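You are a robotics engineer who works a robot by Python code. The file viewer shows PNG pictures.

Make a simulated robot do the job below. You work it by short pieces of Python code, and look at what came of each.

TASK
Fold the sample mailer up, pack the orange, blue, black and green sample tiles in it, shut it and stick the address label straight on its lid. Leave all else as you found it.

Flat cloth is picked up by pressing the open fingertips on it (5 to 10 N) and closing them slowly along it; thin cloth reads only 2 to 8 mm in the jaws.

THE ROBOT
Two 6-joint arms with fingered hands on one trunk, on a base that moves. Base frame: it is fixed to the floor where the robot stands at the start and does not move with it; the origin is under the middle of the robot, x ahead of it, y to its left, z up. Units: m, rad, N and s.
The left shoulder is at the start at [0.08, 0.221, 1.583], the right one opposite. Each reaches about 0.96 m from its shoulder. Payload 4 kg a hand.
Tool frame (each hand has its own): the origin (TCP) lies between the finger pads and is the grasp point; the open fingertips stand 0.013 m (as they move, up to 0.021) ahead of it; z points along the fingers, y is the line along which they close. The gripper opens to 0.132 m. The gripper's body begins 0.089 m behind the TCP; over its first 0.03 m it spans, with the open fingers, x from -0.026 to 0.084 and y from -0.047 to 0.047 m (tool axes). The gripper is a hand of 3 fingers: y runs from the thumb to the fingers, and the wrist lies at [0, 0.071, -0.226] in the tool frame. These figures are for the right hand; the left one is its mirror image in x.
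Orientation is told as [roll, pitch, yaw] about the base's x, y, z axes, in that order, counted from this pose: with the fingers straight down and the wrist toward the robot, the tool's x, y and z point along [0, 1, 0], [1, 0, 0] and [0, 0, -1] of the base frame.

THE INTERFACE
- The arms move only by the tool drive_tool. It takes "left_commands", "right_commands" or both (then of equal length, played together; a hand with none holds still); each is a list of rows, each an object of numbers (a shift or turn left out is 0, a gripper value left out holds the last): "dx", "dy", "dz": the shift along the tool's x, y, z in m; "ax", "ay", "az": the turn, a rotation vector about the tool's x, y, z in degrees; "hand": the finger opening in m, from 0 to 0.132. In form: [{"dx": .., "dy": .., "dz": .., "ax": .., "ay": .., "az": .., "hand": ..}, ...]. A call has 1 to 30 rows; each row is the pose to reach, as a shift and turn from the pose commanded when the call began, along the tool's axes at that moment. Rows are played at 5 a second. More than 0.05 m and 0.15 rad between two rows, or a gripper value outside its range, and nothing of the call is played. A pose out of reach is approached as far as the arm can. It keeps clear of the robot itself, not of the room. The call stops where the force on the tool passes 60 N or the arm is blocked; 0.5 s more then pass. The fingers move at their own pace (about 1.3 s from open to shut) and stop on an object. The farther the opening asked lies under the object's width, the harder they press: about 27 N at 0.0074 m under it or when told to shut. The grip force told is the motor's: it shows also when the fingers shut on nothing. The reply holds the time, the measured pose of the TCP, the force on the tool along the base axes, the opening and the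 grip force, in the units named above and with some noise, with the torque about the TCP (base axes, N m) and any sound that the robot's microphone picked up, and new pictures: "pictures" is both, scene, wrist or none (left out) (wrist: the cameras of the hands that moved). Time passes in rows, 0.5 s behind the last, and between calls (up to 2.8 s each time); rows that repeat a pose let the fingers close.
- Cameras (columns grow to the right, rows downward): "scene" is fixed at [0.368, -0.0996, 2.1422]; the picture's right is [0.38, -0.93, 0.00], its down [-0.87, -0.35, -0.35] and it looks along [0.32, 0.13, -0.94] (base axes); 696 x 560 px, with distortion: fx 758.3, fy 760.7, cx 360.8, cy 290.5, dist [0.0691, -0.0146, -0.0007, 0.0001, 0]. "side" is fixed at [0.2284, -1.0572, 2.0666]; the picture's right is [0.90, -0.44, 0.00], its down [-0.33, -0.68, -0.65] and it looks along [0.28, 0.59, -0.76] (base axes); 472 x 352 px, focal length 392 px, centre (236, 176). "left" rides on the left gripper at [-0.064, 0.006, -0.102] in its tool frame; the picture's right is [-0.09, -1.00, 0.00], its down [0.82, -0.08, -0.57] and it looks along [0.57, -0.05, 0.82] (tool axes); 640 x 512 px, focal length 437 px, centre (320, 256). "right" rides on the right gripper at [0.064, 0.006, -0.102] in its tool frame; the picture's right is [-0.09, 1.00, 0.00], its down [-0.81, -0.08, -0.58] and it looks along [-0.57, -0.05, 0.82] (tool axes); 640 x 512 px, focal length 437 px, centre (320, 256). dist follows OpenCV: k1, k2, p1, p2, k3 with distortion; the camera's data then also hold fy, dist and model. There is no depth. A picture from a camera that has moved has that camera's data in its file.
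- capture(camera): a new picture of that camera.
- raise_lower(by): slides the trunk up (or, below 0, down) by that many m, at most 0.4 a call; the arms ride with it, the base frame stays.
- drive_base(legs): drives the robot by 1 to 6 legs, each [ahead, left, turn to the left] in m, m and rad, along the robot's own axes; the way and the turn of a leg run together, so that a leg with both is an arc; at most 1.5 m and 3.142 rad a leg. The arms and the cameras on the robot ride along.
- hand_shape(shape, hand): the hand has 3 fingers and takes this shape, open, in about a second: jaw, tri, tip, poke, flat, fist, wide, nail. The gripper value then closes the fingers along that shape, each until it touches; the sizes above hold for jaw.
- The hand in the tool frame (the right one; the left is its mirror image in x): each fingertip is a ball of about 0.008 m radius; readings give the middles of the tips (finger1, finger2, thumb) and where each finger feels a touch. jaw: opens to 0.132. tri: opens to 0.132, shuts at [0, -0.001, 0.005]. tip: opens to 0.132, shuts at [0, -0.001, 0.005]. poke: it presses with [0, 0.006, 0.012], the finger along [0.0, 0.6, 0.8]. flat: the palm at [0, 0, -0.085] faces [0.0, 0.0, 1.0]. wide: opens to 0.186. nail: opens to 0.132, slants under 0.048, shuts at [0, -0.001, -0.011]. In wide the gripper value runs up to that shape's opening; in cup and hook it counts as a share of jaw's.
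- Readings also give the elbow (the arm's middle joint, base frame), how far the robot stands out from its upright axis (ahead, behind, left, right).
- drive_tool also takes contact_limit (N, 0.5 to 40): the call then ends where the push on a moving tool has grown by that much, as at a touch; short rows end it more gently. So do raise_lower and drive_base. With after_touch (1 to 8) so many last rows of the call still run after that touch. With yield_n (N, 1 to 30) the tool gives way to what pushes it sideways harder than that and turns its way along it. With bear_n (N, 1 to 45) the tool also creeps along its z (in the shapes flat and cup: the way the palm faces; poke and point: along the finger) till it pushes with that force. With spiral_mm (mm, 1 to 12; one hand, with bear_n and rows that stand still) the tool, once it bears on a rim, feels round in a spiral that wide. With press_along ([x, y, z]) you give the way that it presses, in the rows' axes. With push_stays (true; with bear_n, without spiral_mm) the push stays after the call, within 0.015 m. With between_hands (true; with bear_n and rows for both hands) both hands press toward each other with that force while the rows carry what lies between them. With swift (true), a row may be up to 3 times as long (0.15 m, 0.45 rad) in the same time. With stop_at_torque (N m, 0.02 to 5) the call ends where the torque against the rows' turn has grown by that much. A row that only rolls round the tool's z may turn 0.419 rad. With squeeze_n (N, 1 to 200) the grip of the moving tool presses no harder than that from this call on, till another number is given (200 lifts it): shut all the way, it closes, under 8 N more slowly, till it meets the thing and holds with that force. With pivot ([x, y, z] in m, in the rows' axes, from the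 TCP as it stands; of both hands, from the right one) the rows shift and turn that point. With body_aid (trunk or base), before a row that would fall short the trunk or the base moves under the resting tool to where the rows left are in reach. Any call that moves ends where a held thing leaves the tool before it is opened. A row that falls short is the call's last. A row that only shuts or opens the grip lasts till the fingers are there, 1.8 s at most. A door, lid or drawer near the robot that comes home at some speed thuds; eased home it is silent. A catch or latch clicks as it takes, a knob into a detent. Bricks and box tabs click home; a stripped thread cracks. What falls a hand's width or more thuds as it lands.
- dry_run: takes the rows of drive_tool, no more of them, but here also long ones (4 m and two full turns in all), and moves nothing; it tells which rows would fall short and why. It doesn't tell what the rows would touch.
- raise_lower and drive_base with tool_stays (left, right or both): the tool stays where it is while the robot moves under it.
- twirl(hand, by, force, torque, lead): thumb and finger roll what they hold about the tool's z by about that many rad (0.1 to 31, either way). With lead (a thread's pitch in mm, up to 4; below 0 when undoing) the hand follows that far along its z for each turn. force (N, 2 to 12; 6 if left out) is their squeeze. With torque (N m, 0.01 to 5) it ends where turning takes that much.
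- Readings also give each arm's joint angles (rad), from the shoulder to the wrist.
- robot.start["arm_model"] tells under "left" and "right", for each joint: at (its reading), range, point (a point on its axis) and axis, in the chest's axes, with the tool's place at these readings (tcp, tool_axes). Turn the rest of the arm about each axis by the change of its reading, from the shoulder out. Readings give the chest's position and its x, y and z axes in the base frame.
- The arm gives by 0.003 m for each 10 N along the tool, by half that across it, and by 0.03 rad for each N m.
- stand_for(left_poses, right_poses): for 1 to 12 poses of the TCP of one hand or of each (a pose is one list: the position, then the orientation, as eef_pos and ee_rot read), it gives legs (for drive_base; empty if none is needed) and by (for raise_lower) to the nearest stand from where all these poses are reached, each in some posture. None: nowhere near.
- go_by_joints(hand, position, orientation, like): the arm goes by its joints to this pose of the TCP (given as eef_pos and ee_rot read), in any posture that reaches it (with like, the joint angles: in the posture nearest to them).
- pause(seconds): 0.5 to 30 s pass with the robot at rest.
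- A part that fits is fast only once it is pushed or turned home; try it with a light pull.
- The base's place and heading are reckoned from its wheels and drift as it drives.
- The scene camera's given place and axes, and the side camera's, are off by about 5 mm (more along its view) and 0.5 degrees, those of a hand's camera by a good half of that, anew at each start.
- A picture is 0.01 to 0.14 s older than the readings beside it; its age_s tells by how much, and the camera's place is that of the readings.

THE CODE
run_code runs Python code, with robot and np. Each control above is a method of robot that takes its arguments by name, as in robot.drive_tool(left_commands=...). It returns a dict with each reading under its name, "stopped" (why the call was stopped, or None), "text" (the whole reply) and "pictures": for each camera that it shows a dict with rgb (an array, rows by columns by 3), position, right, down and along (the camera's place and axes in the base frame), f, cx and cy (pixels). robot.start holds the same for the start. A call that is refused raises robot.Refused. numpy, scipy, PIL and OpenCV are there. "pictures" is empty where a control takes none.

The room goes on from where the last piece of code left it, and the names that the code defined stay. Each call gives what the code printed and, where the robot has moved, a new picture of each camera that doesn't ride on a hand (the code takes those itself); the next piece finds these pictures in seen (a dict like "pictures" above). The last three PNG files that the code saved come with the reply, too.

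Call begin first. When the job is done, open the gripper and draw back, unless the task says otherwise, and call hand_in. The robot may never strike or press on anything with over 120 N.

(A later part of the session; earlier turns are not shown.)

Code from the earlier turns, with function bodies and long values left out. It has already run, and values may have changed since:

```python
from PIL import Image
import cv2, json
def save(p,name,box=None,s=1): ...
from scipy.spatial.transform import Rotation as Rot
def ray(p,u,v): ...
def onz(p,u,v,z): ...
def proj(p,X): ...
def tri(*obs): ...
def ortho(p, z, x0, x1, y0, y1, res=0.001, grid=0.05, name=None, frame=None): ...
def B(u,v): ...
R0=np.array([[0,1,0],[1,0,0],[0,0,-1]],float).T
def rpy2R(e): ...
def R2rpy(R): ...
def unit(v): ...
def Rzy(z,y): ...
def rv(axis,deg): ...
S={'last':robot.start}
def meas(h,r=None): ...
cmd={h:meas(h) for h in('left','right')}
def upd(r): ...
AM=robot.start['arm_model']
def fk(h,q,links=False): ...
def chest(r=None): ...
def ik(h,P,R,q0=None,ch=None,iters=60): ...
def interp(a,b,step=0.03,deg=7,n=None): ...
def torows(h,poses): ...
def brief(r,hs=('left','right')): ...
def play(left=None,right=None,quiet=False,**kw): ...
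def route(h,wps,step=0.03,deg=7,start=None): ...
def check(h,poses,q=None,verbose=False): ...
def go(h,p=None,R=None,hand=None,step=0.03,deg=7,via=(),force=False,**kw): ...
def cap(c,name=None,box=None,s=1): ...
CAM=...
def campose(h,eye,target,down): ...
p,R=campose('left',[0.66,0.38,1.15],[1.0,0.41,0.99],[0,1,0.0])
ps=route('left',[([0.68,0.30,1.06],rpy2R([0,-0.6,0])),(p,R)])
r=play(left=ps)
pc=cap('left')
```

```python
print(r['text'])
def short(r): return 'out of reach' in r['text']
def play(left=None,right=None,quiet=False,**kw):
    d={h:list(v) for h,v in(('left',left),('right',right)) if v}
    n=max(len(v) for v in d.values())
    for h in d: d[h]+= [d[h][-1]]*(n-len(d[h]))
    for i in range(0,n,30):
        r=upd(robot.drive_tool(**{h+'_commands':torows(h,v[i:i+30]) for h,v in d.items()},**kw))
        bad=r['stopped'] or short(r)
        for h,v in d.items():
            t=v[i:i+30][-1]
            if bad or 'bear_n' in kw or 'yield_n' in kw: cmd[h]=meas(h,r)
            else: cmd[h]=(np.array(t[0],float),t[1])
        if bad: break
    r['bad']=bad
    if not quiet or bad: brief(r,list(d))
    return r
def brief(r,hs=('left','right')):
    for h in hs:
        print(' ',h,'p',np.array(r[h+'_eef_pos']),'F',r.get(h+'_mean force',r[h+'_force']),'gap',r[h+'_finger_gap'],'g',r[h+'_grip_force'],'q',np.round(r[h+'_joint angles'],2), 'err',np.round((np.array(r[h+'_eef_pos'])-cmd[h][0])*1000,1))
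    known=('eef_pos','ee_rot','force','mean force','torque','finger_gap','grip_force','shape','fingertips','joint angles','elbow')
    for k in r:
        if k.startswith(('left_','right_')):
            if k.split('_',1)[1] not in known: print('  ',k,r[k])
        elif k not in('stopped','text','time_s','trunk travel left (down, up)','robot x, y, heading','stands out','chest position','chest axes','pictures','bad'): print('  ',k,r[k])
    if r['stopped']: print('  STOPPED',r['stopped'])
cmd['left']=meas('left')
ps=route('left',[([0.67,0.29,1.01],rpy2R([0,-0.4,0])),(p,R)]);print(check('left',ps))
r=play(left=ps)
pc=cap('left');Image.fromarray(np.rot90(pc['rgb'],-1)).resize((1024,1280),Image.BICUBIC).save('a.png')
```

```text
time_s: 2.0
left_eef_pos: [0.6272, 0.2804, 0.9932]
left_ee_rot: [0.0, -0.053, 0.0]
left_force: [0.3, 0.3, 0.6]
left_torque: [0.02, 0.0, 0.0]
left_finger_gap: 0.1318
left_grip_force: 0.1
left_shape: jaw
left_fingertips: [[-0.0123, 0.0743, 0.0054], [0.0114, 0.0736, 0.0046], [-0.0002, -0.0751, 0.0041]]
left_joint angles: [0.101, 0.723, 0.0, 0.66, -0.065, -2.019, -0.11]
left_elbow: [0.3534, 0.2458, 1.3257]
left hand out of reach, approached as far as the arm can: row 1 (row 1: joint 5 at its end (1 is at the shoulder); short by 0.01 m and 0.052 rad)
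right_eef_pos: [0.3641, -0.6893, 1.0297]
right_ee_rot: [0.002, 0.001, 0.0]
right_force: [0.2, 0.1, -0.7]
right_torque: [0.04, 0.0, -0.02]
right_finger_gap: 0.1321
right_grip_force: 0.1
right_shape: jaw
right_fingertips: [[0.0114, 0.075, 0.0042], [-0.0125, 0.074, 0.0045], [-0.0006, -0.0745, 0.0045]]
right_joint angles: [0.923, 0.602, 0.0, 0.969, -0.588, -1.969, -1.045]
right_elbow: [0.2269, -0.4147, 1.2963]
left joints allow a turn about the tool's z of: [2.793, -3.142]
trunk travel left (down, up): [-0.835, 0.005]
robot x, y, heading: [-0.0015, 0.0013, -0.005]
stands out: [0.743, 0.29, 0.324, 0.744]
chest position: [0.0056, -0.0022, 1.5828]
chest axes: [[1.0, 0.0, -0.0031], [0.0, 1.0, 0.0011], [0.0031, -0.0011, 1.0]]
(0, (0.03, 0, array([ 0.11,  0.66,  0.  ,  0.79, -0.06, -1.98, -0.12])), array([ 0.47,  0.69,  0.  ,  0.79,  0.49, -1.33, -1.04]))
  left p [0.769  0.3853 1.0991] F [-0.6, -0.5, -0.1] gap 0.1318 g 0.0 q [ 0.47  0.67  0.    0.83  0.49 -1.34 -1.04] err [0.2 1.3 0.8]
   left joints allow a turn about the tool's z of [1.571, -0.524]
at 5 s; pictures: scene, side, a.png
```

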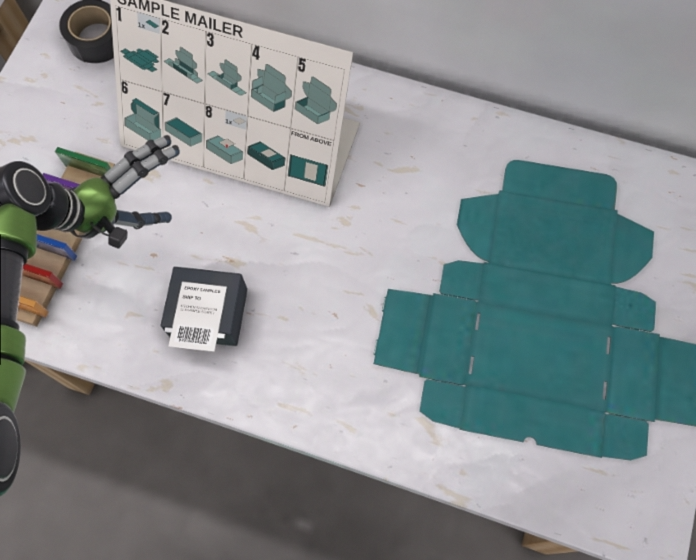

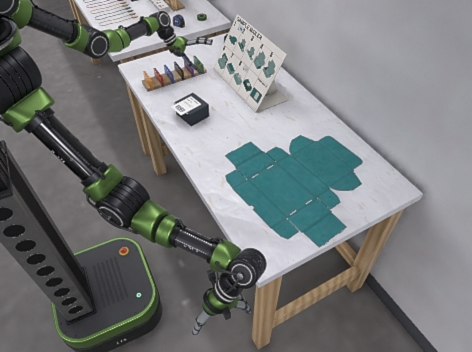

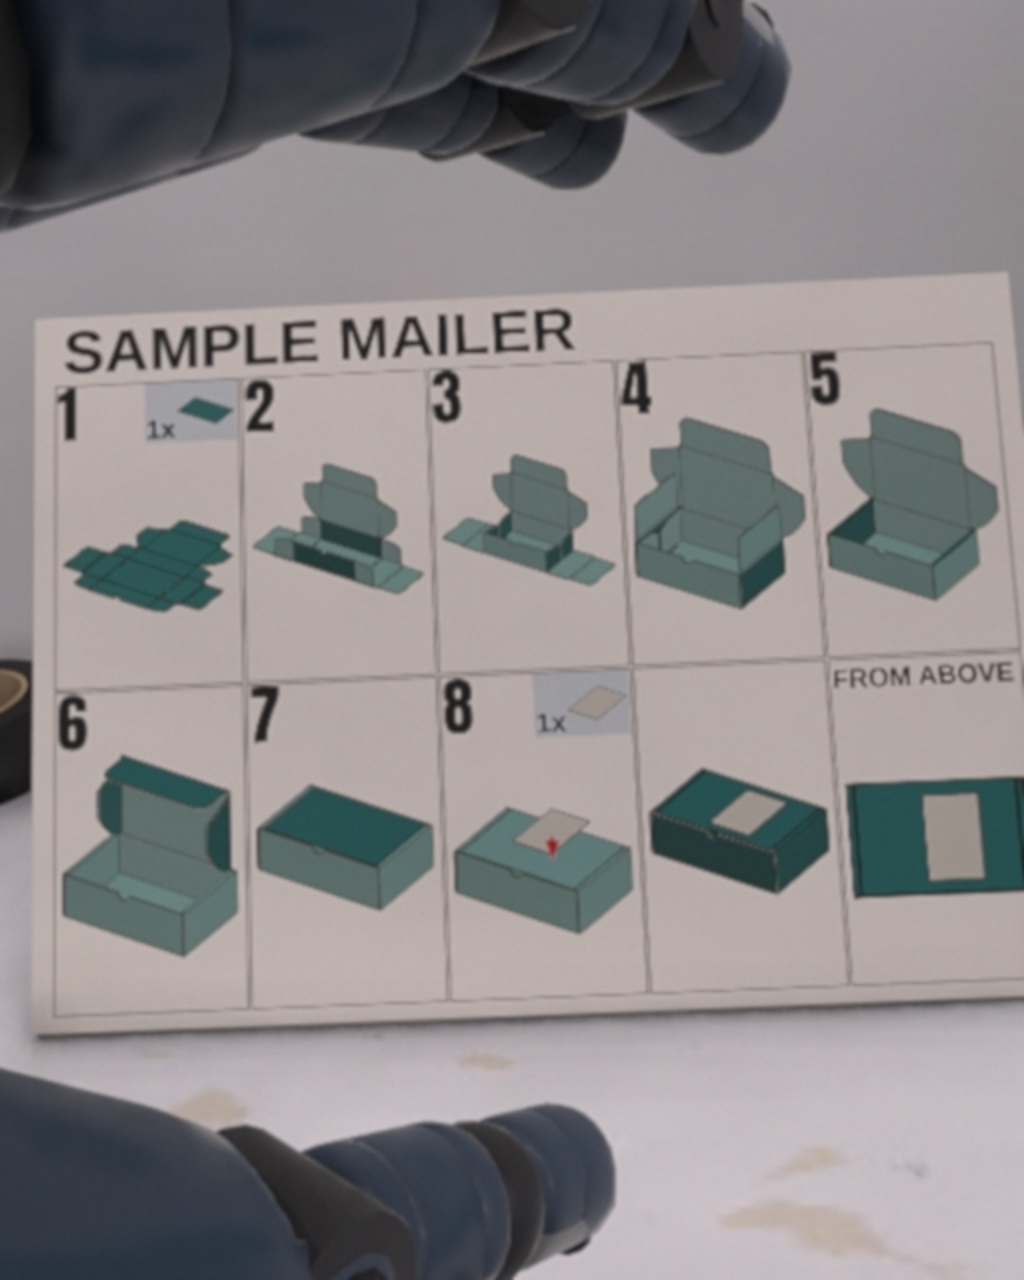

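```python
p,R=campose('left',[0.74,0.30,1.08],[0.98,0.30,0.95],[0,1,0.0])
print(p)
r=go('left',p,R)
pc2=cap('left');Image.fromarray(np.rot90(pc2['rgb'],-1)).resize((1024,1280),Image.BICUBIC).save('a.png')
```

```text
[0.8457 0.2943 1.0223]
Traceback (most recent call last):
  File "code8", line 4, in <module>
    r=go('left',p,R)
  File "code5", line 68, in go
    if (c[0] or c[1][0]<0.0) and not force: raise Exception('unreachable %s'%(c,))
                                            ^^^^^^^^^^^^^^^^^^^^^^^^^^^^^^^^^^^^^^
Exception: unreachable (4, (0.21, 4, array([ 0.29,  0.9 ,  0.  ,  0.24,  0.48, -1.02, -1.04])), array([ 0.29,  0.9 ,  0.  ,  0.24,  0.48, -1.02, -1.04]))
at 5 s; pictures: none, as the robot has not moved
```

```python
s2=cap('side','a.png',(0,120,400,352),3)
print('leg foot',onz(s2,262,346,0),'leg top',onz(s2,266,288,0.8))
print('left leg foot',onz(s2,161,172,0))
for z in (0.25,0.3):
    print(z,[onz(s2,u,v,z)[:2] for u,v in [(150,268),(157,300),(145,322),(125,237),(70,338),(55,320)]])
p,R=campose('left',[0.68,0.28,1.13],[0.98,0.27,0.95],[0,1,0.0])
r=go('left',p,R)
pc2=cap('left');Image.fromarray(np.rot90(pc2['rgb'],-1)).resize((1024,1280),Image.BICUBIC).save('b.png')
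```

```text
leg foot [ 0.6264 -0.5374  0.    ] leg top [ 0.5752 -0.5764  0.8   ]
left leg foot [0.5448 0.8063 0.    ]
0.25 [array([ 0.2459, -0.0158]), array([ 0.2244, -0.193 ]), array([ 0.1409, -0.27  ]), array([0.1807, 0.2197]), array([-0.1855, -0.1923]), array([-0.2331, -0.0788])]
0.3 [array([ 0.2454, -0.0444]), array([ 0.2245, -0.2168]), array([ 0.1433, -0.2917]), array([0.182 , 0.1846]), array([-0.1741, -0.2161]), array([-0.2204, -0.1057])]
  left p [0.782  0.2716 1.0703] F [0.7, 0.0, -0.8] gap 0.1318 g 0.1 q [ 0.3   0.71  0.    0.68  0.49 -1.32 -0.98] err [-0.9  0.7  2.5]
   left joints allow a turn about the tool's z of [1.571, -0.349]
at 7 s; pictures: scene, side, a.png, b.png
```

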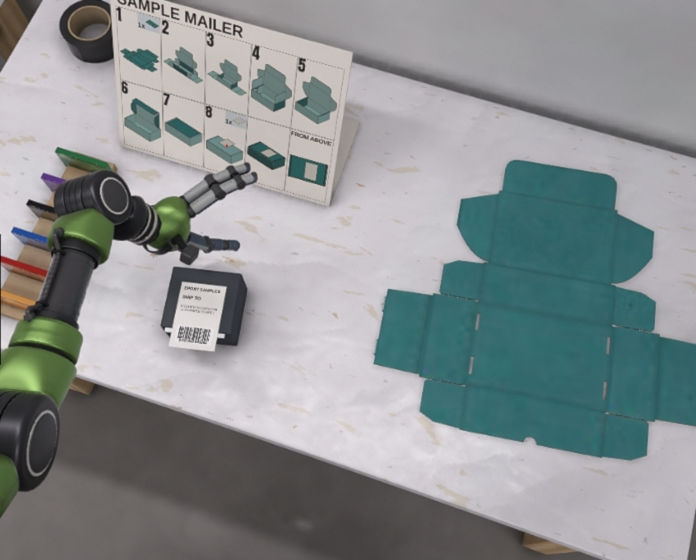

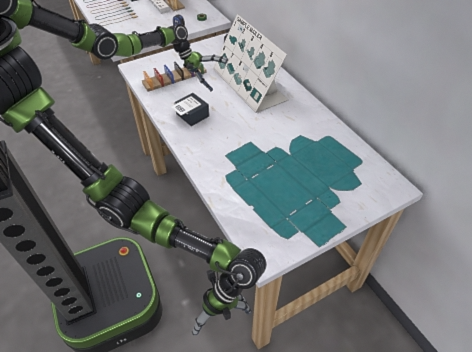

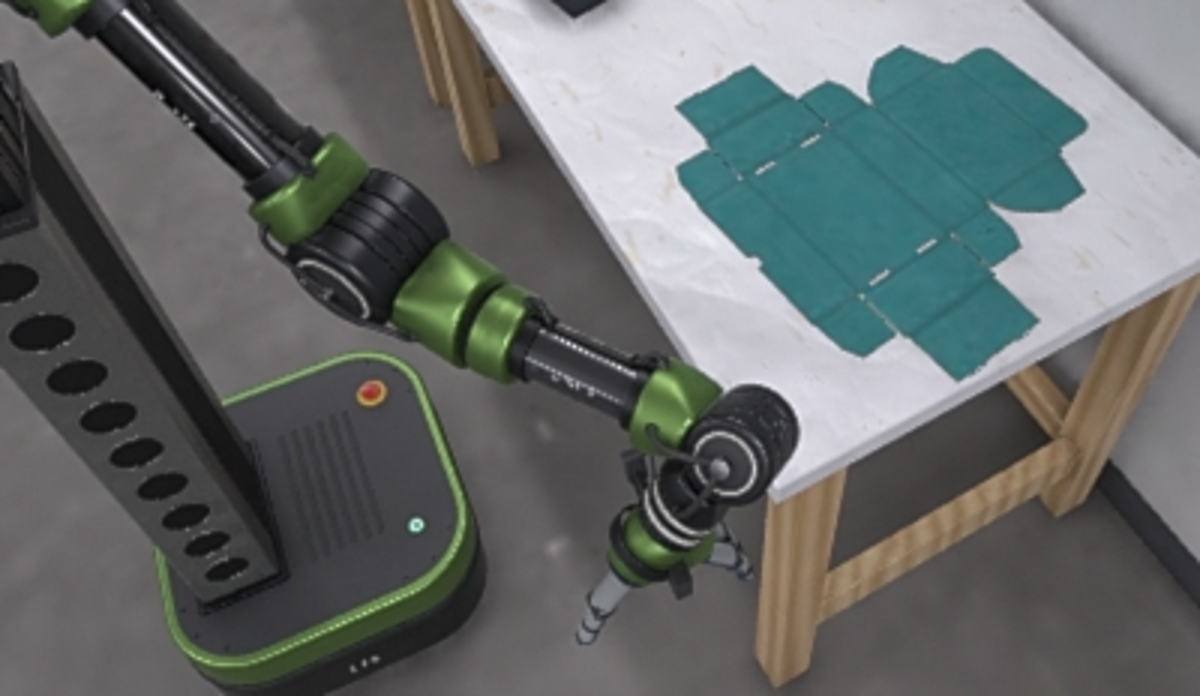

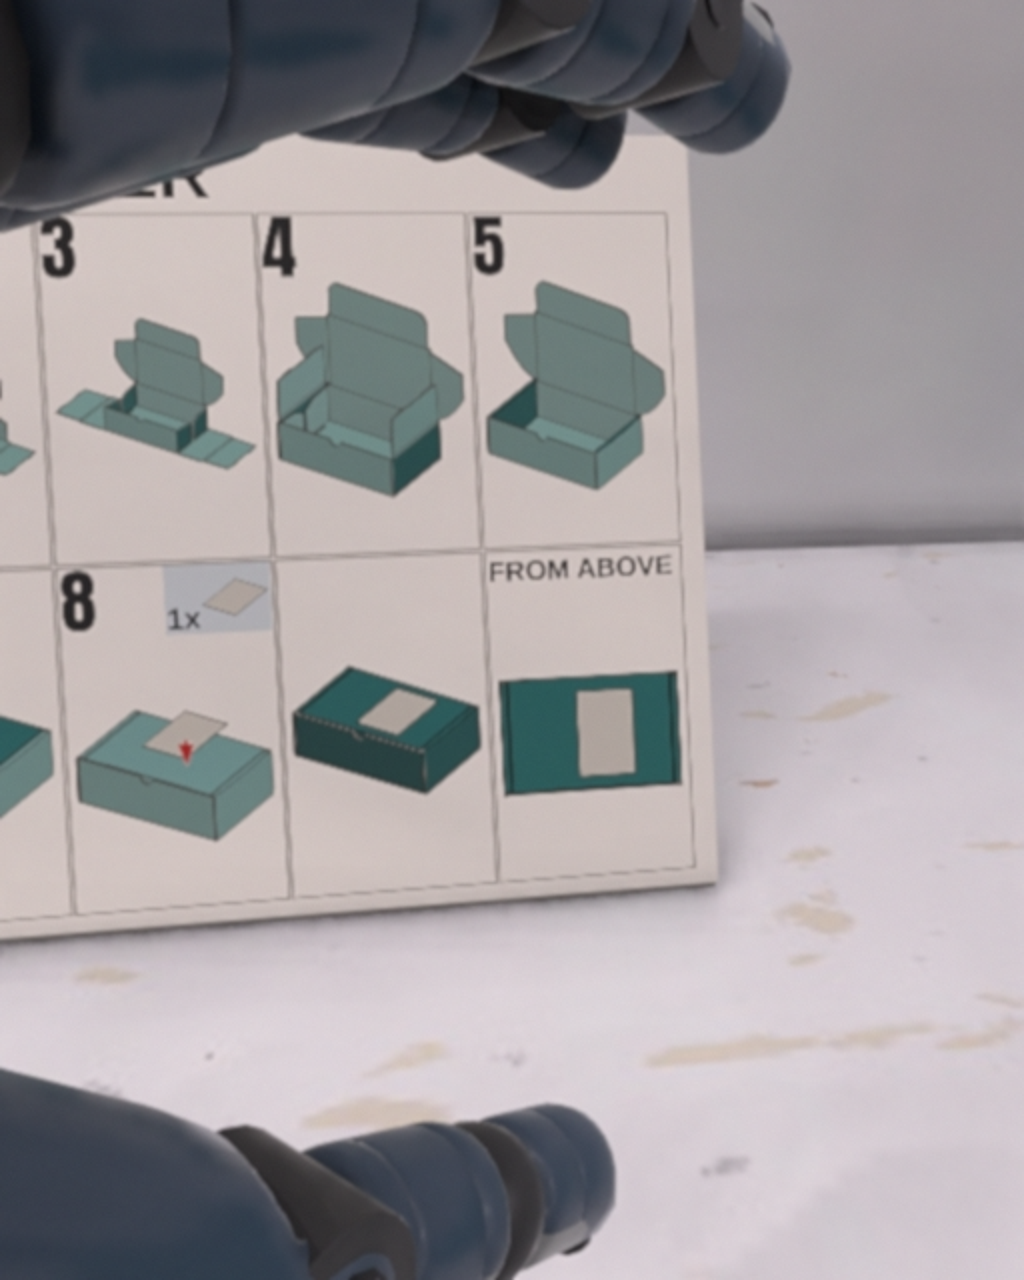

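```python
Rr=rpy2R([0,-0.8,0])
pl=route('left',[([0.62,0.30,1.16],Rr)]);pr=route('right',[([0.44,-0.62,1.06],rpy2R([0,-0.5,-0.3])),([0.60,-0.30,1.16],Rr)])
print(check('left',pl),check('right',pr))
r=play(left=pl,right=pr)
if not r['bad']:
    r=upd(robot.drive_base(legs=[[0.0,-0.33,0.0],[0.17,0,0.15]]));cmd={h:meas(h) for h in cmd};brief(r);print(r['robot x, y, heading'],r['chest position'])
```

```text
(0, (-0.0, 6, array([ 0.18,  0.23,  0.  ,  1.88,  0.02, -2.01, -0.17])), array([ 0.18,  0.23,  0.  ,  1.88,  0.02, -2.01, -0.17])) (0, (-0.06, 10, array([ 0.6 ,  0.18,  0.  ,  1.82, -0.02, -2.06, -0.44])), array([ 0.19,  0.18,  0.  ,  1.94,  0.02, -2.02, -0.18]))
  left p [0.7334 0.2807 1.095 ] F [0.2, 0.3, 0.2] gap 0.1318 g 0.0 q [ 0.29  0.46  0.    1.24  0.35 -1.56 -0.66] err [0. 0. 0.]
  right p [ 0.3898 -0.6681  1.0368] F [-0.5, 0.2, 0.2] gap 0.1321 g 0.0 q [ 0.92  0.52  0.    1.16 -0.45 -2.01 -0.94] err [0. 0. 0.]
   right hand out of reach, approached as far as the arm can row 2 (row 2: joint 5 at its end (1 is at the shoulder); short by 0.01 m and 0.052 rad)
   left joints allow a turn about the tool's z of [1.92, -3.84]
   right joints allow a turn about the tool's z of [0.0, -2.094]
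at 8 s; pictures: scene, side
```

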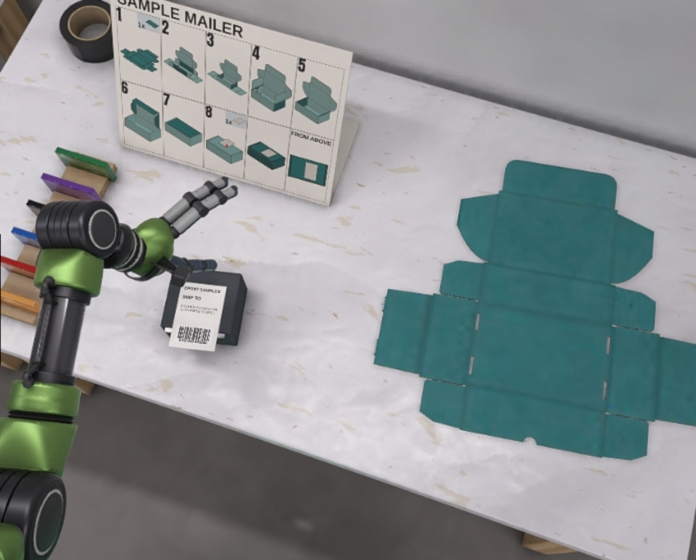

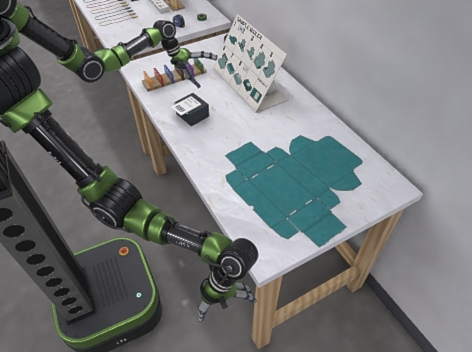

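```python
import math
_AM={h:dict(pt=np.array(AM[h]['point']),ax=[unit(a) if np.linalg.norm(a)>.5 else None for a in AM[h]['axis']],at=np.array(AM[h]['at']),tcp=np.array(AM[h]['tcp']),TA=Rot.from_matrix(np.array(AM[h]['tool_axes']).T).as_matrix(),rg=np.array(AM[h]['range'])) for h in AM if h in('left','right')}
def rod(a,t):
    x,y,z=a;c=math.cos(t);s=math.sin(t);C=1-c
    return np.array([[c+x*x*C,x*y*C-z*s,x*z*C+y*s],[y*x*C+z*s,c+y*y*C,y*z*C-x*s],[z*x*C-y*s,z*y*C+x*s,c+z*z*C]])
def fk(h,q,links=False):
    m=_AM[h];R=np.eye(3);t=np.zeros(3);pts=np.zeros((7,3));ax=np.zeros((7,3))
    for i in range(7):
        p=R@m['pt'][i]+t;pts[i]=p
        if m['ax'][i] is None: continue
        a=R@m['ax'][i];ax[i]=a;Q=rod(a,q[i]-m['at'][i]);R=Q@R;t=Q@(t-p)+p
    P=R@m['tcp']+t;RR=R@m['TA']
    return (P,RR,pts,ax) if links else (P,RR)
def ik(h,P,R,q0=None,ch=None,iters=50):
    c,Rc=ch or chest()
    Pt=Rc.T@(np.array(P)-c);Rt=Rc.T@R
    q=np.array(q0 if q0 is not None else S['last'][h+'_joint angles'],float)
    for it in range(iters):
        p,r,pts,ax=fk(h,q,True)
        e=np.r_[Pt-p,0.3*cv2.Rodrigues(Rt@r.T)[0].ravel()]
        if np.linalg.norm(e)<2e-4: break
        J=np.r_[np.cross(ax,p-pts).T,0.3*ax.T]
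        dq=J.T@np.linalg.solve(J@J.T+1e-4*np.eye(6),e)
        q+=dq*min(1,0.4/np.abs(dq).max())
    rg=_AM[h]['rg'];mg=np.minimum(q-rg[:,0],rg[:,1]-q);mg[2]=9
    return q,float(np.linalg.norm(e)),float(mg.min())
def wrap(a): return (a+np.pi)%(2*np.pi)-np.pi
def ikall(h,P,R,ch=None):
    out=[];rg=_AM[h]['rg']
    for s4,s6 in((0,0),(0.8,-2),(-0.8,2)):
        q,e,m=ik(h,P,R,[0,0.6,0,1.1,s4,-1.3,s6],ch,80)
        if e<2e-3 and q[3]>-0.2: break
    else: return []
    for f in(0,1):
        qq=q.copy()
        if f: qq[4]+=np.pi;qq[5]*=-1;qq[6]+=np.pi
        qq=wrap(qq);qq,e,m=ik(h,P,R,qq,ch);out.append((qq,m))
    out.sort(key=lambda t:t[0][5])
    return out
def jroute(h,p,R,q1=None,step=0.035,deg=7,start=None):
    a=start or cmd[h];q0,_,_=ik(h,a[0],a[1])
    if q1 is None:
        sol=[s for s in ikall(h,p,R) if s[1]>0.0]
        if not sol: raise Exception('no ik %s'%[(s[0].round(2),round(s[1],2)) for s in ikall(h,p,R)])
        q1=min(sol,key=lambda s:np.abs(s[0]-q0).sum())[0]
    c,Rc=chest();n=2
    while True:
        ps=[]
        for t in np.arange(n+1)/n:
            P,RR=fk(h,q0+(q1-q0)*t);ps.append((c+Rc@P,Rc@RR))
        if all(np.linalg.norm(x[0]-y[0])<step and np.degrees(np.linalg.norm(cv2.Rodrigues(x[1]@y[1].T)[0]))<deg for x,y in zip(ps,ps[1:])): break
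        n+=1
    ps[-1]=(np.array(p,float),R)
    return ps[1:]
_play=play
def play(left=None,right=None,force=False,**kw):
    for h,v in(('left',left),('right',right)):
        if v and not force:
            c=check(h,v)
            if c[0] or c[1][0]<0.005: raise Exception('%s unreachable %s'%(h,c))
    return _play(left=left,right=right,**kw)
def sync():
    for h in cmd: cmd[h]=meas(h)
Rr=rpy2R([0,-1.0,0])
pl=jroute('left',[0.66,0.30,1.14],Rr);pr=jroute('right',[0.66,-0.30,1.14],Rr)
print(min(p[0][2] for p in pl+pr))
r=play(left=pl,right=pr)
if not r['bad']:
    r=upd(robot.drive_base(legs=[[0.0,-0.33,0.0],[0.17,0,0.15]]));sync();brief(r);print(r['robot x, y, heading'],r['chest position'])
```

```text
1.0378946299882366
  left p [0.6594 0.3005 1.1408] F [0.2, -0.4, 0.0] gap 0.1318 g 0.1 q [ 0.19  0.18  0.    1.81  0.06 -1.68 -0.17] err [-0.6  0.5  0.8]
  right p [ 0.6601 -0.2993  1.145 ] F [-0.1, -0.6, -0.2] gap 0.1321 g 0.1 q [ 0.18  0.18  0.    1.82  0.06 -1.69 -0.16] err [0.1 0.7 5. ]
   left joints allow a turn about the tool's z of [5.76, -5.76]
   right joints allow a turn about the tool's z of [5.76, -5.76]
  left p [0.7779 0.0796 1.1403] F [0.5, 0.0, -0.7] gap 0.1318 g 0.1 q [ 0.19  0.18  0.    1.81  0.06 -1.68 -0.17] err [0. 0. 0.]
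  right p [ 0.8758 -0.5117  1.1441] F [0.5, -0.6, 0.1] gap 0.1321 g 0.0 q [ 0.18  0.18  0.    1.82  0.06 -1.69 -0.16] err [0. 0. 0.]
[0.1713, -0.3237, 0.162] [0.1812, -0.3228, 1.5818]
at 16 s; pictures: scene, side
```

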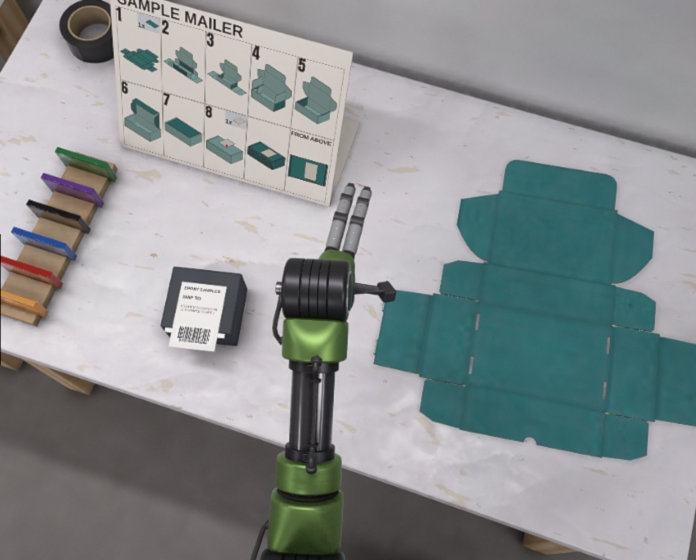

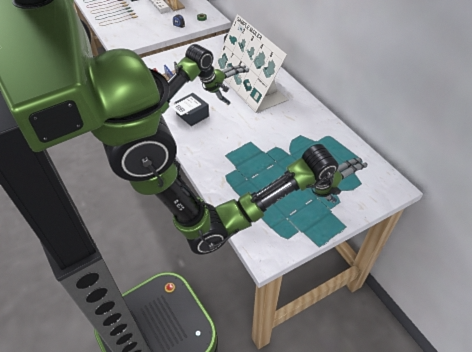

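```python
RR=Rzy([0.25,1,-0.15],[0,0,1]);pR=np.array([0.74,-0.40,1.10])
eye=pR+RR@CAM['right'][0];al=RR@CAM['right'][1];print(eye,al)
tg=eye+0.27*al
zl=unit(np.cross(al,[0,0,1]));zl=unit(zl*np.cos(0.7)+np.array([0,0,-1])*np.sin(0.7));zl=unit(zl-al*(al@zl))
RL=Rzy(zl,np.cross(zl,al));pL=tg+0.035*zl;print(pL,RL)
pl=jroute('left',pL,RL);pr=jroute('right',pR,RR)
r=play(right=pr);r=play(left=pl)
ph=cap('right','a.png',None,1.5)
```

```text
[ 0.6536 -0.4816  1.1206] [ 0.7481  0.6421 -0.1676]
[ 0.8703 -0.3311  1.0533] [[ 0.7481  0.5139  0.4198]
 [ 0.6421 -0.4008 -0.6535]
 [-0.1676  0.7585 -0.6298]]
  right p [ 0.7365 -0.4004  1.1004] F [-0.7, -0.3, -0.7] gap 0.1321 g 0.0 q [ 0.36  0.05  0.    1.61  0.73 -1.6  -1.48] err [-3.5 -0.4  0.4]
   right joints allow a turn about the tool's z of [0.698, -1.396]
  left p [ 0.8697 -0.3322  1.054 ] F [-0.2, -0.2, -0.5] gap 0.1318 g 0.1 q [-0.36  0.68  0.    0.83  0.24 -1.46 -0.67] err [-0.6 -1.1  0.7]
   left joints allow a turn about the tool's z of [1.92, -0.873]
at 23 s; pictures: scene, side, a.png
```

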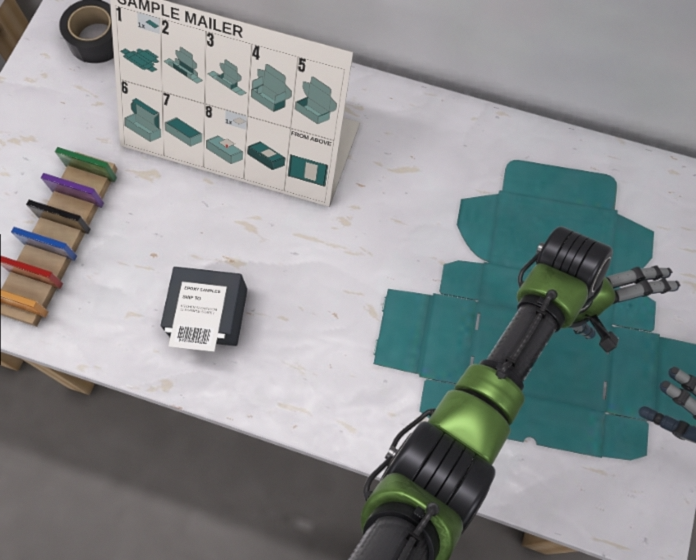

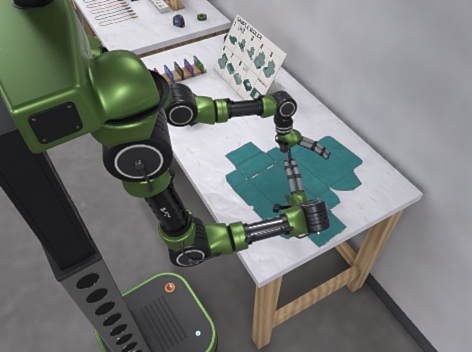

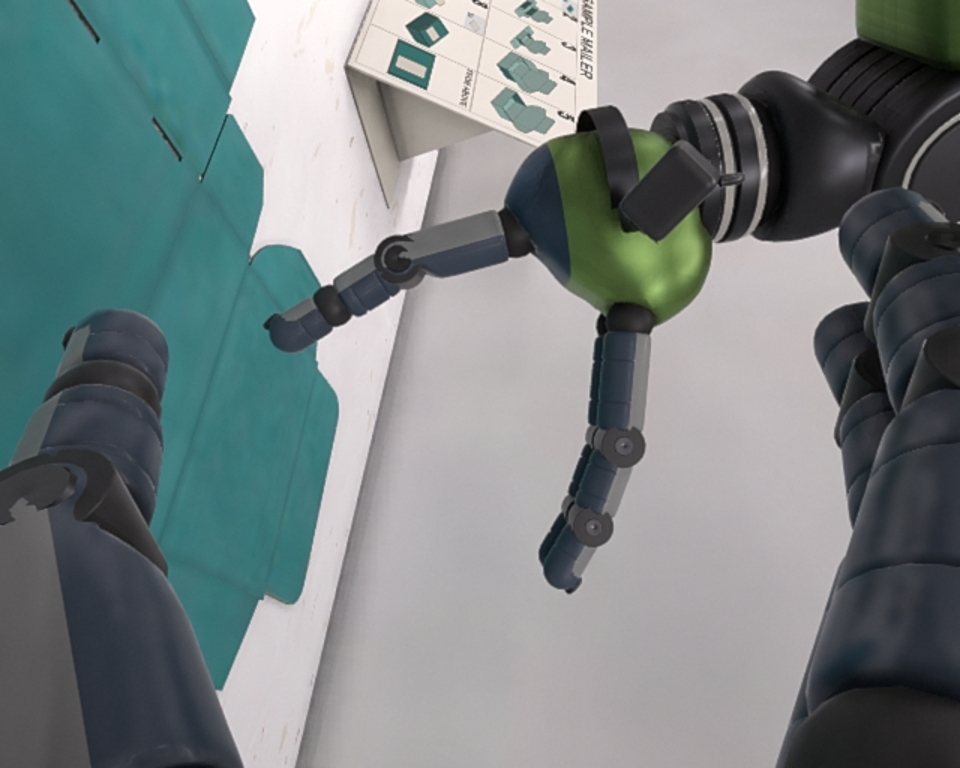

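```python
def grip(h,g,n=1,**kw):
    return play(**{h:[cmd[h]+(g,)]*n},force=True,**kw)
def shape(h,s):
    r=upd(robot.hand_shape(shape=s,hand=h));return r
def toolview(h,p,res=0.0005,y=(-0.1,0.1),z=(-0.14,0.03),x=0,label=''):
    P0,R=meas(h)
    ys=np.arange(y[0],y[1],res);zs=np.arange(z[0],z[1],res)
    ZZ,YY=np.meshgrid(zs,ys,indexing='ij')
    X=P0+np.stack([np.full(YY.size,x),YY.ravel(),ZZ.ravel()],1)@R.T
    uv=proj(p,X).astype(np.float32)
    im=cv2.remap(np.ascontiguousarray(p['rgb']),uv[:,0].reshape(YY.shape),uv[:,1].reshape(YY.shape),cv2.INTER_CUBIC)
    ov=im.copy()
    for a in np.arange(-0.2,0.2,0.02):
        cv2.line(ov,(int((a-y[0])/res),0),(int((a-y[0])/res),2000),(255,0,0) if abs(a)<1e-6 else (255,255,0),1)
        cv2.line(ov,(0,int((a-z[0])/res)),(2000,int((a-z[0])/res)),(255,0,0) if abs(a)<1e-6 else (255,255,0),1)
    im=cv2.addWeighted(ov,0.3,im,0.7,0);cv2.putText(im,label,(5,20),0,0.6,(255,0,0),2)
    return im
ims=[];TIPS={}
def shot(l):
    ims.append(toolview('left',cap('right'),label=l));TIPS[l]=S['last']['left_fingertips'];print(l,TIPS[l],S['last']['left_finger_gap'])
shot('jaw132')
for g in(0.06,0.0): grip('left',g,2,quiet=True);shot('jaw%d'%(g*1000))
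shape('left','nail')
for g in(0.07,0.045,0.02,0.0): grip('left',g,2,quiet=True);shot('nail%d'%(g*1000))
for s in('tip',):
    shape('left',s);grip('left',0,2,quiet=True);shot(s)
for s in('poke','flat','fist','wide'):
    shape('left',s);shot(s)
Image.fromarray(np.vstack([np.hstack(ims[i:i+3]) for i in range(0,12,3)])).save('a.png')
```

```text
jaw132 [[-0.0123, 0.0743, 0.0054], [0.0114, 0.0736, 0.0046], [-0.0002, -0.0751, 0.0041]] 0.1318
jaw60 [[-0.0119, 0.0378, 0.005], [0.0128, 0.0385, 0.0048], [-0.0002, -0.0398, 0.0037]] 0.0593
jaw0 [[-0.0118, 0.0015, 0.0026], [0.0118, 0.0009, 0.0026], [0.0001, 0.0008, -0.0006]] 0.0
nail70 [[-0.0119, 0.0434, 0.0043], [0.0121, 0.0431, 0.0043], [0.0001, -0.0434, 0.0026]] 0.0706
nail45 [[-0.0122, 0.0302, -0.011], [0.0117, 0.0314, -0.0106], [0.0, -0.0309, -0.0116]] 0.0448
nail20 [[-0.0117, 0.0158, -0.012], [0.0125, 0.0161, -0.0115], [-0.0006, -0.0147, -0.0141]] 0.0182
nail0 [[-0.012, 0.0023, -0.0135], [0.0121, 0.0017, -0.0137], [-0.0002, -0.0007, -0.0167]] 0.0
tip [[-0.0126, 0.0028, 0.0029], [0.0108, 0.0028, 0.003], [0.0005, -0.0004, 0.0009]] 0.0
poke [[-0.0112, 0.0127, -0.0196], [0.0121, 0.0125, -0.0198], [0.0, 0.026, -0.0122]] 0.0
flat [[-0.0117, 0.0122, 0.0139], [0.0116, 0.0121, 0.0137], [-0.0001, 0.0189, 0.0035]] 0.0
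fist [[-0.0117, -0.0379, -0.0761], [0.0124, -0.0385, -0.0749], [-0.0002, 0.0059, 0.0053]] 0.0
wide [[-0.0116, -0.054, -0.0537], [0.0125, -0.054, -0.0527], [-0.0002, -0.0572, 0.0112]] 0.0579
at 46 s; pictures: scene, side, a.png
```

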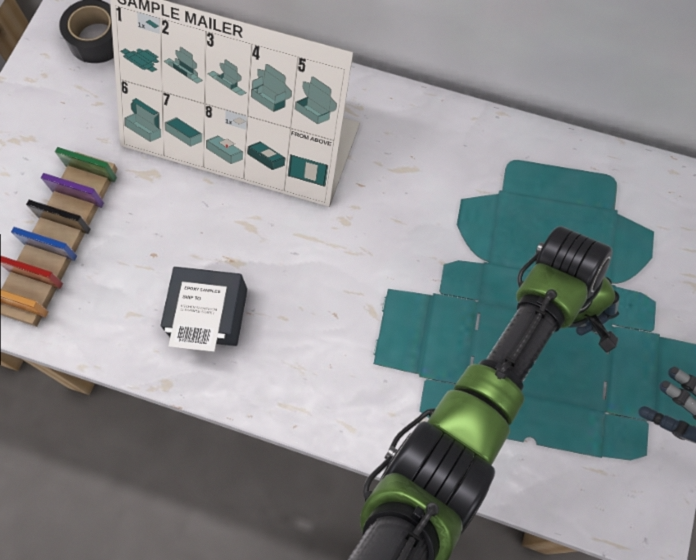

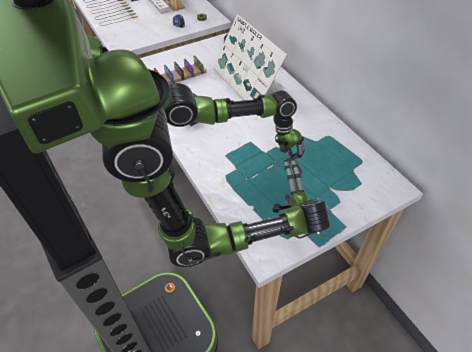

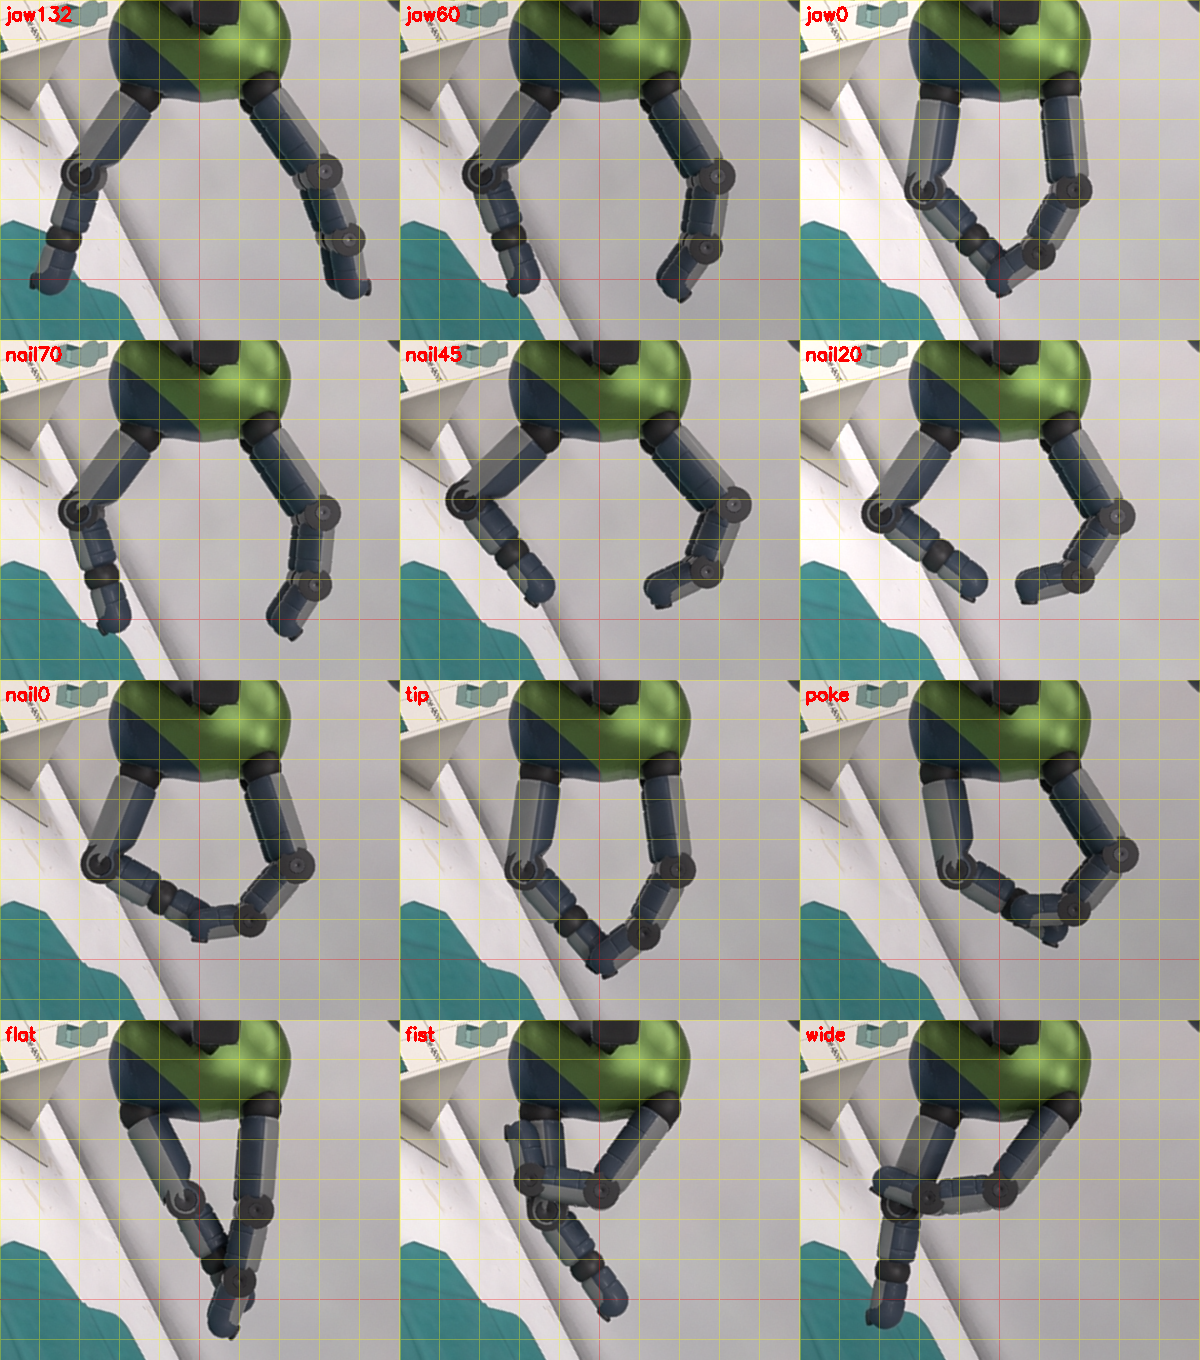

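```python
ims=[]
r=upd(robot.pause(seconds=1));shot('wide after')
shape('left','jaw');upd(robot.pause(seconds=1));shot('jaw')
shape('left','poke');upd(robot.pause(seconds=1));shot('poke')
shape('left','jaw');upd(robot.pause(seconds=1));shot('jaw')
shape('left','flat');upd(robot.pause(seconds=1));shot('flat')
shape('left','nail');upd(robot.pause(seconds=1));shot('nail')
Image.fromarray(np.vstack([np.hstack(ims[i:i+3]) for i in range(0,6,3)])).save('a.png')
```

```text
wide after [[-0.0122, -0.0589, -0.0539], [0.0117, -0.0597, -0.0544], [0.0002, -0.0662, 0.0088]] 0.0579
jaw [[-0.0122, -0.0576, -0.0507], [0.0121, -0.0593, -0.0513], [0.0001, -0.0566, 0.0104]] 0.0579
poke [[-0.0113, 0.0075, -0.027], [0.0117, 0.0052, -0.026], [-0.0004, 0.0275, -0.0138]] 0.0
jaw [[-0.0126, 0.0746, 0.0051], [0.0117, 0.0738, 0.005], [0.0004, -0.0752, 0.0034]] 0.1318
flat [[-0.0114, 0.0248, 0.0177], [0.011, 0.0233, 0.016], [0.0001, 0.0217, 0.002]] 0.0
nail [[-0.0117, 0.0743, 0.0053], [0.0117, 0.0747, 0.0054], [-0.0003, -0.0751, 0.0043]] 0.1317
at 60 s; pictures: scene, side, a.png
```

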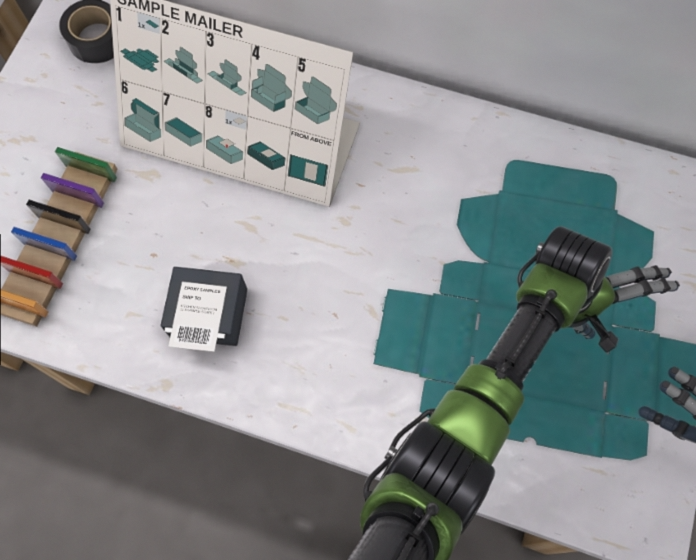

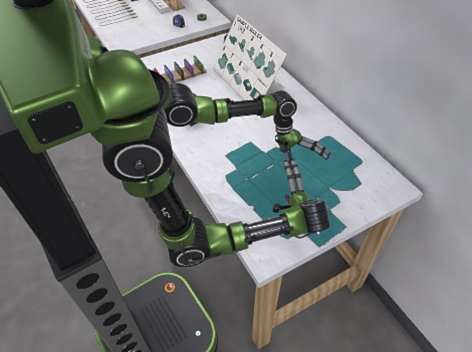

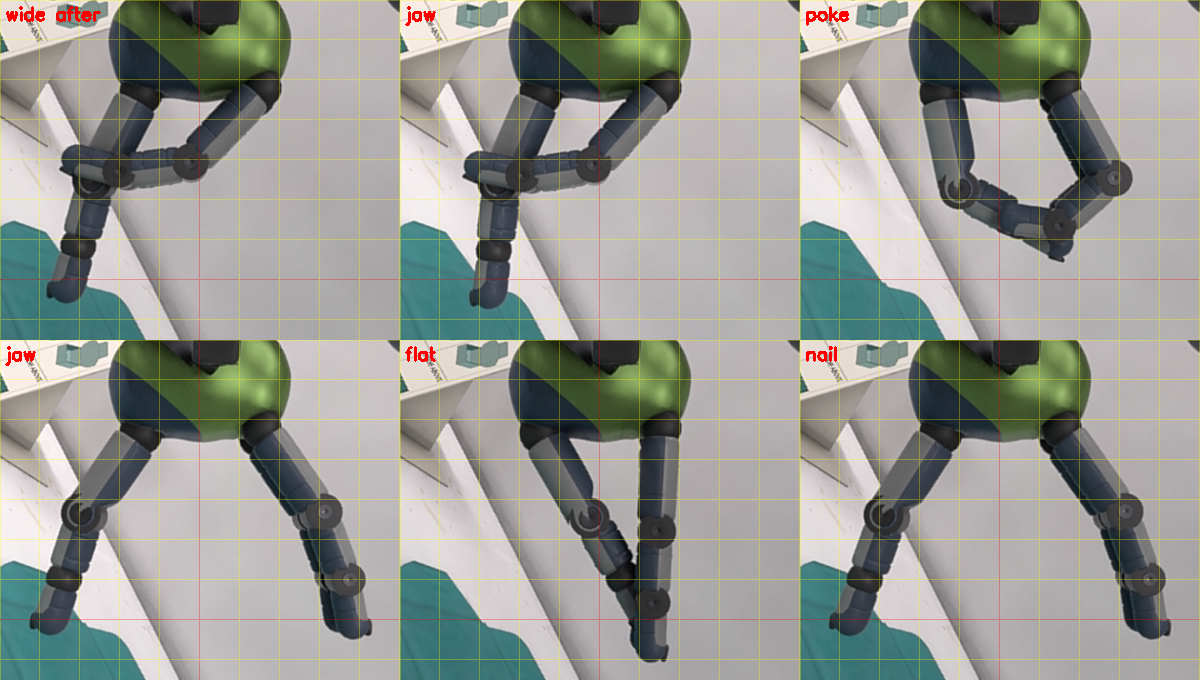

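```python
grip('left',0.045,2,quiet=True)
pL2=eye+0.19*al-0.005*zl
r=go('left',pL2,RL)
ims=[]
for g in (0.045,0.02):
    grip('left',g,2,quiet=True)
    ims.append(toolview('left',cap('right'),res=0.00012,y=(-0.07,0.07),z=(-0.04,0.015),label='nail%d'%(g*1000)));print(S['last']['left_fingertips'])
grip('left',0.06,2,quiet=True)
ims.append(toolview('left',cap('right'),res=0.00012,y=(-0.07,0.07),z=(-0.03,0.025),label='60'))
Image.fromarray(np.vstack(ims)).save('a.png')
```

```text
left p [ 0.7932 -0.3578  1.0936] F [0.4, -0.2, 0.7] gap 0.0452 g 0.1 q [-0.44  0.43  0.    1.35  0.23 -1.71 -0.53] err [-0.5 -1.5  1.7]
   left joints allow a turn about the tool's z of [2.269, -3.491]
[[-0.0122, 0.0305, -0.0103], [0.0116, 0.031, -0.0115], [-0.0002, -0.0312, -0.0121]]
[[-0.012, 0.0177, -0.0108], [0.0111, 0.0172, -0.0127], [-0.0007, -0.0187, -0.0127]]
at 66 s; pictures: scene, side, a.png
```

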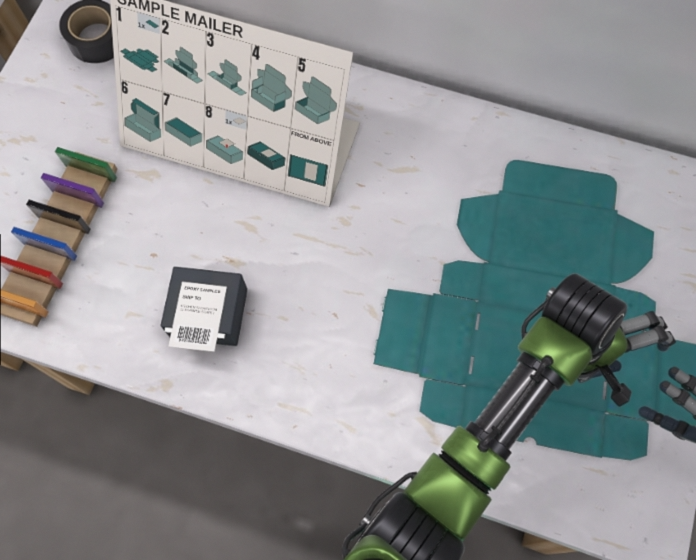

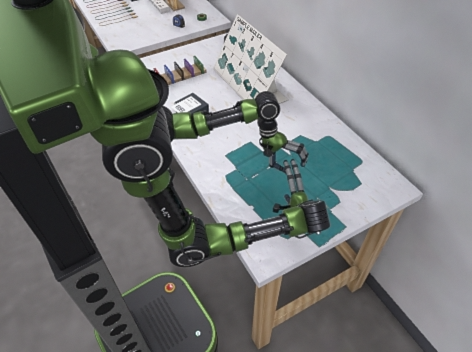

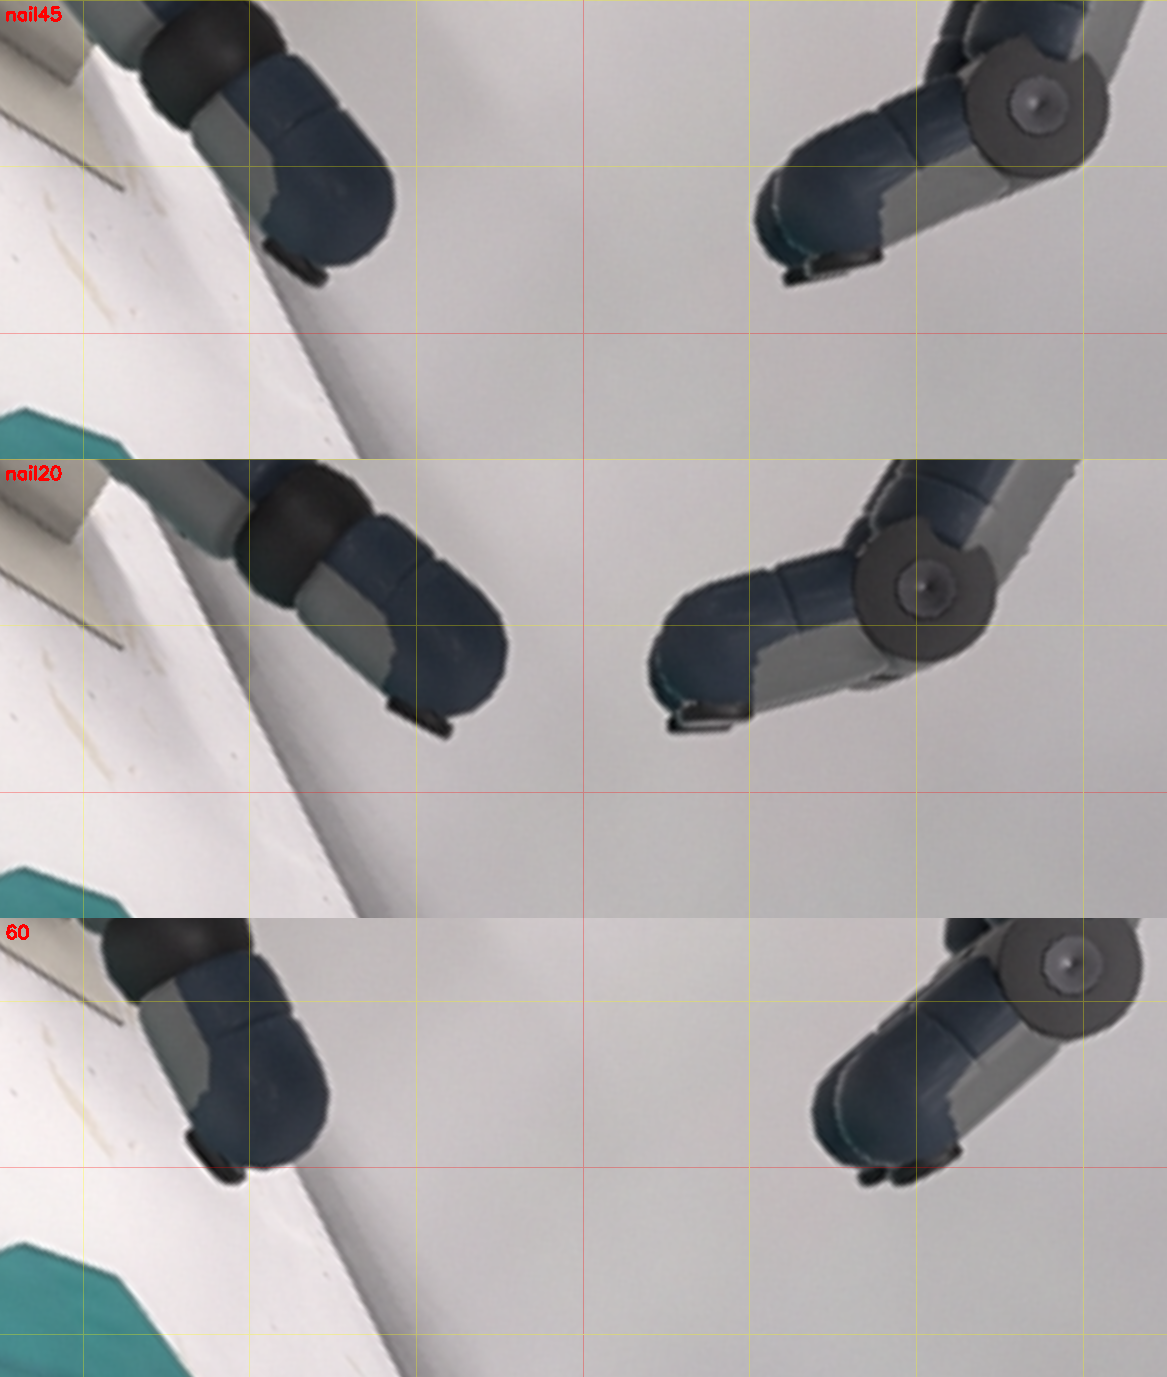

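```python
ZT=0.85
BF=dict(o=np.array([0.819,-0.2544]),yaw=np.radians(11.2))
def RB():
    c,s=np.cos(BF['yaw']),np.sin(BF['yaw']);return np.array([[c,-s,0],[s,c,0],[0,0,1]])
def W(u,v=None,z=None):
    P=np.array(u if v is None else [u,v,z],float)
    return P@RB().T+np.r_[BF['o'],ZT]
def D(u,v=None,z=None): return RB()@np.array(u if v is None else [u,v,z],float)
def L(P): return (np.array(P)-np.r_[BF['o'],ZT])@RB()
def bview(p,name=None,z=0.002,u=(-0.2,0.42),v=(-0.32,0.32),res=0.0006,grid=0.05): return ortho(p,z,u[0],u[1],v[0],v[1],res,grid,name,frame=W)
shape('left','jaw')
pl,Rl=campose('left',W(-0.08,0.17,0.36),W(0.02,0.10,0),D(0,1,0))
pr,Rr=campose('right',W(-0.08,-0.17,0.36),W(0.02,-0.10,0),D(0,-1,0))
print(L(pl),L(pr),[(s[0].round(2),s[1]) for s in ikall('left',pl,Rl)])
```

```text
[-0.049   0.1423  0.2468] [-0.049  -0.1423  0.2468] [(array([ 0.08,  0.44,  0.  ,  1.28,  0.64, -2.2 , -0.26]), -0.19317269887564326), (array([ 0.08,  0.44,  0.  ,  1.28, -2.5 ,  2.2 ,  2.88]), -0.19274221821353787)]
at 67 s; pictures: scene, side
```

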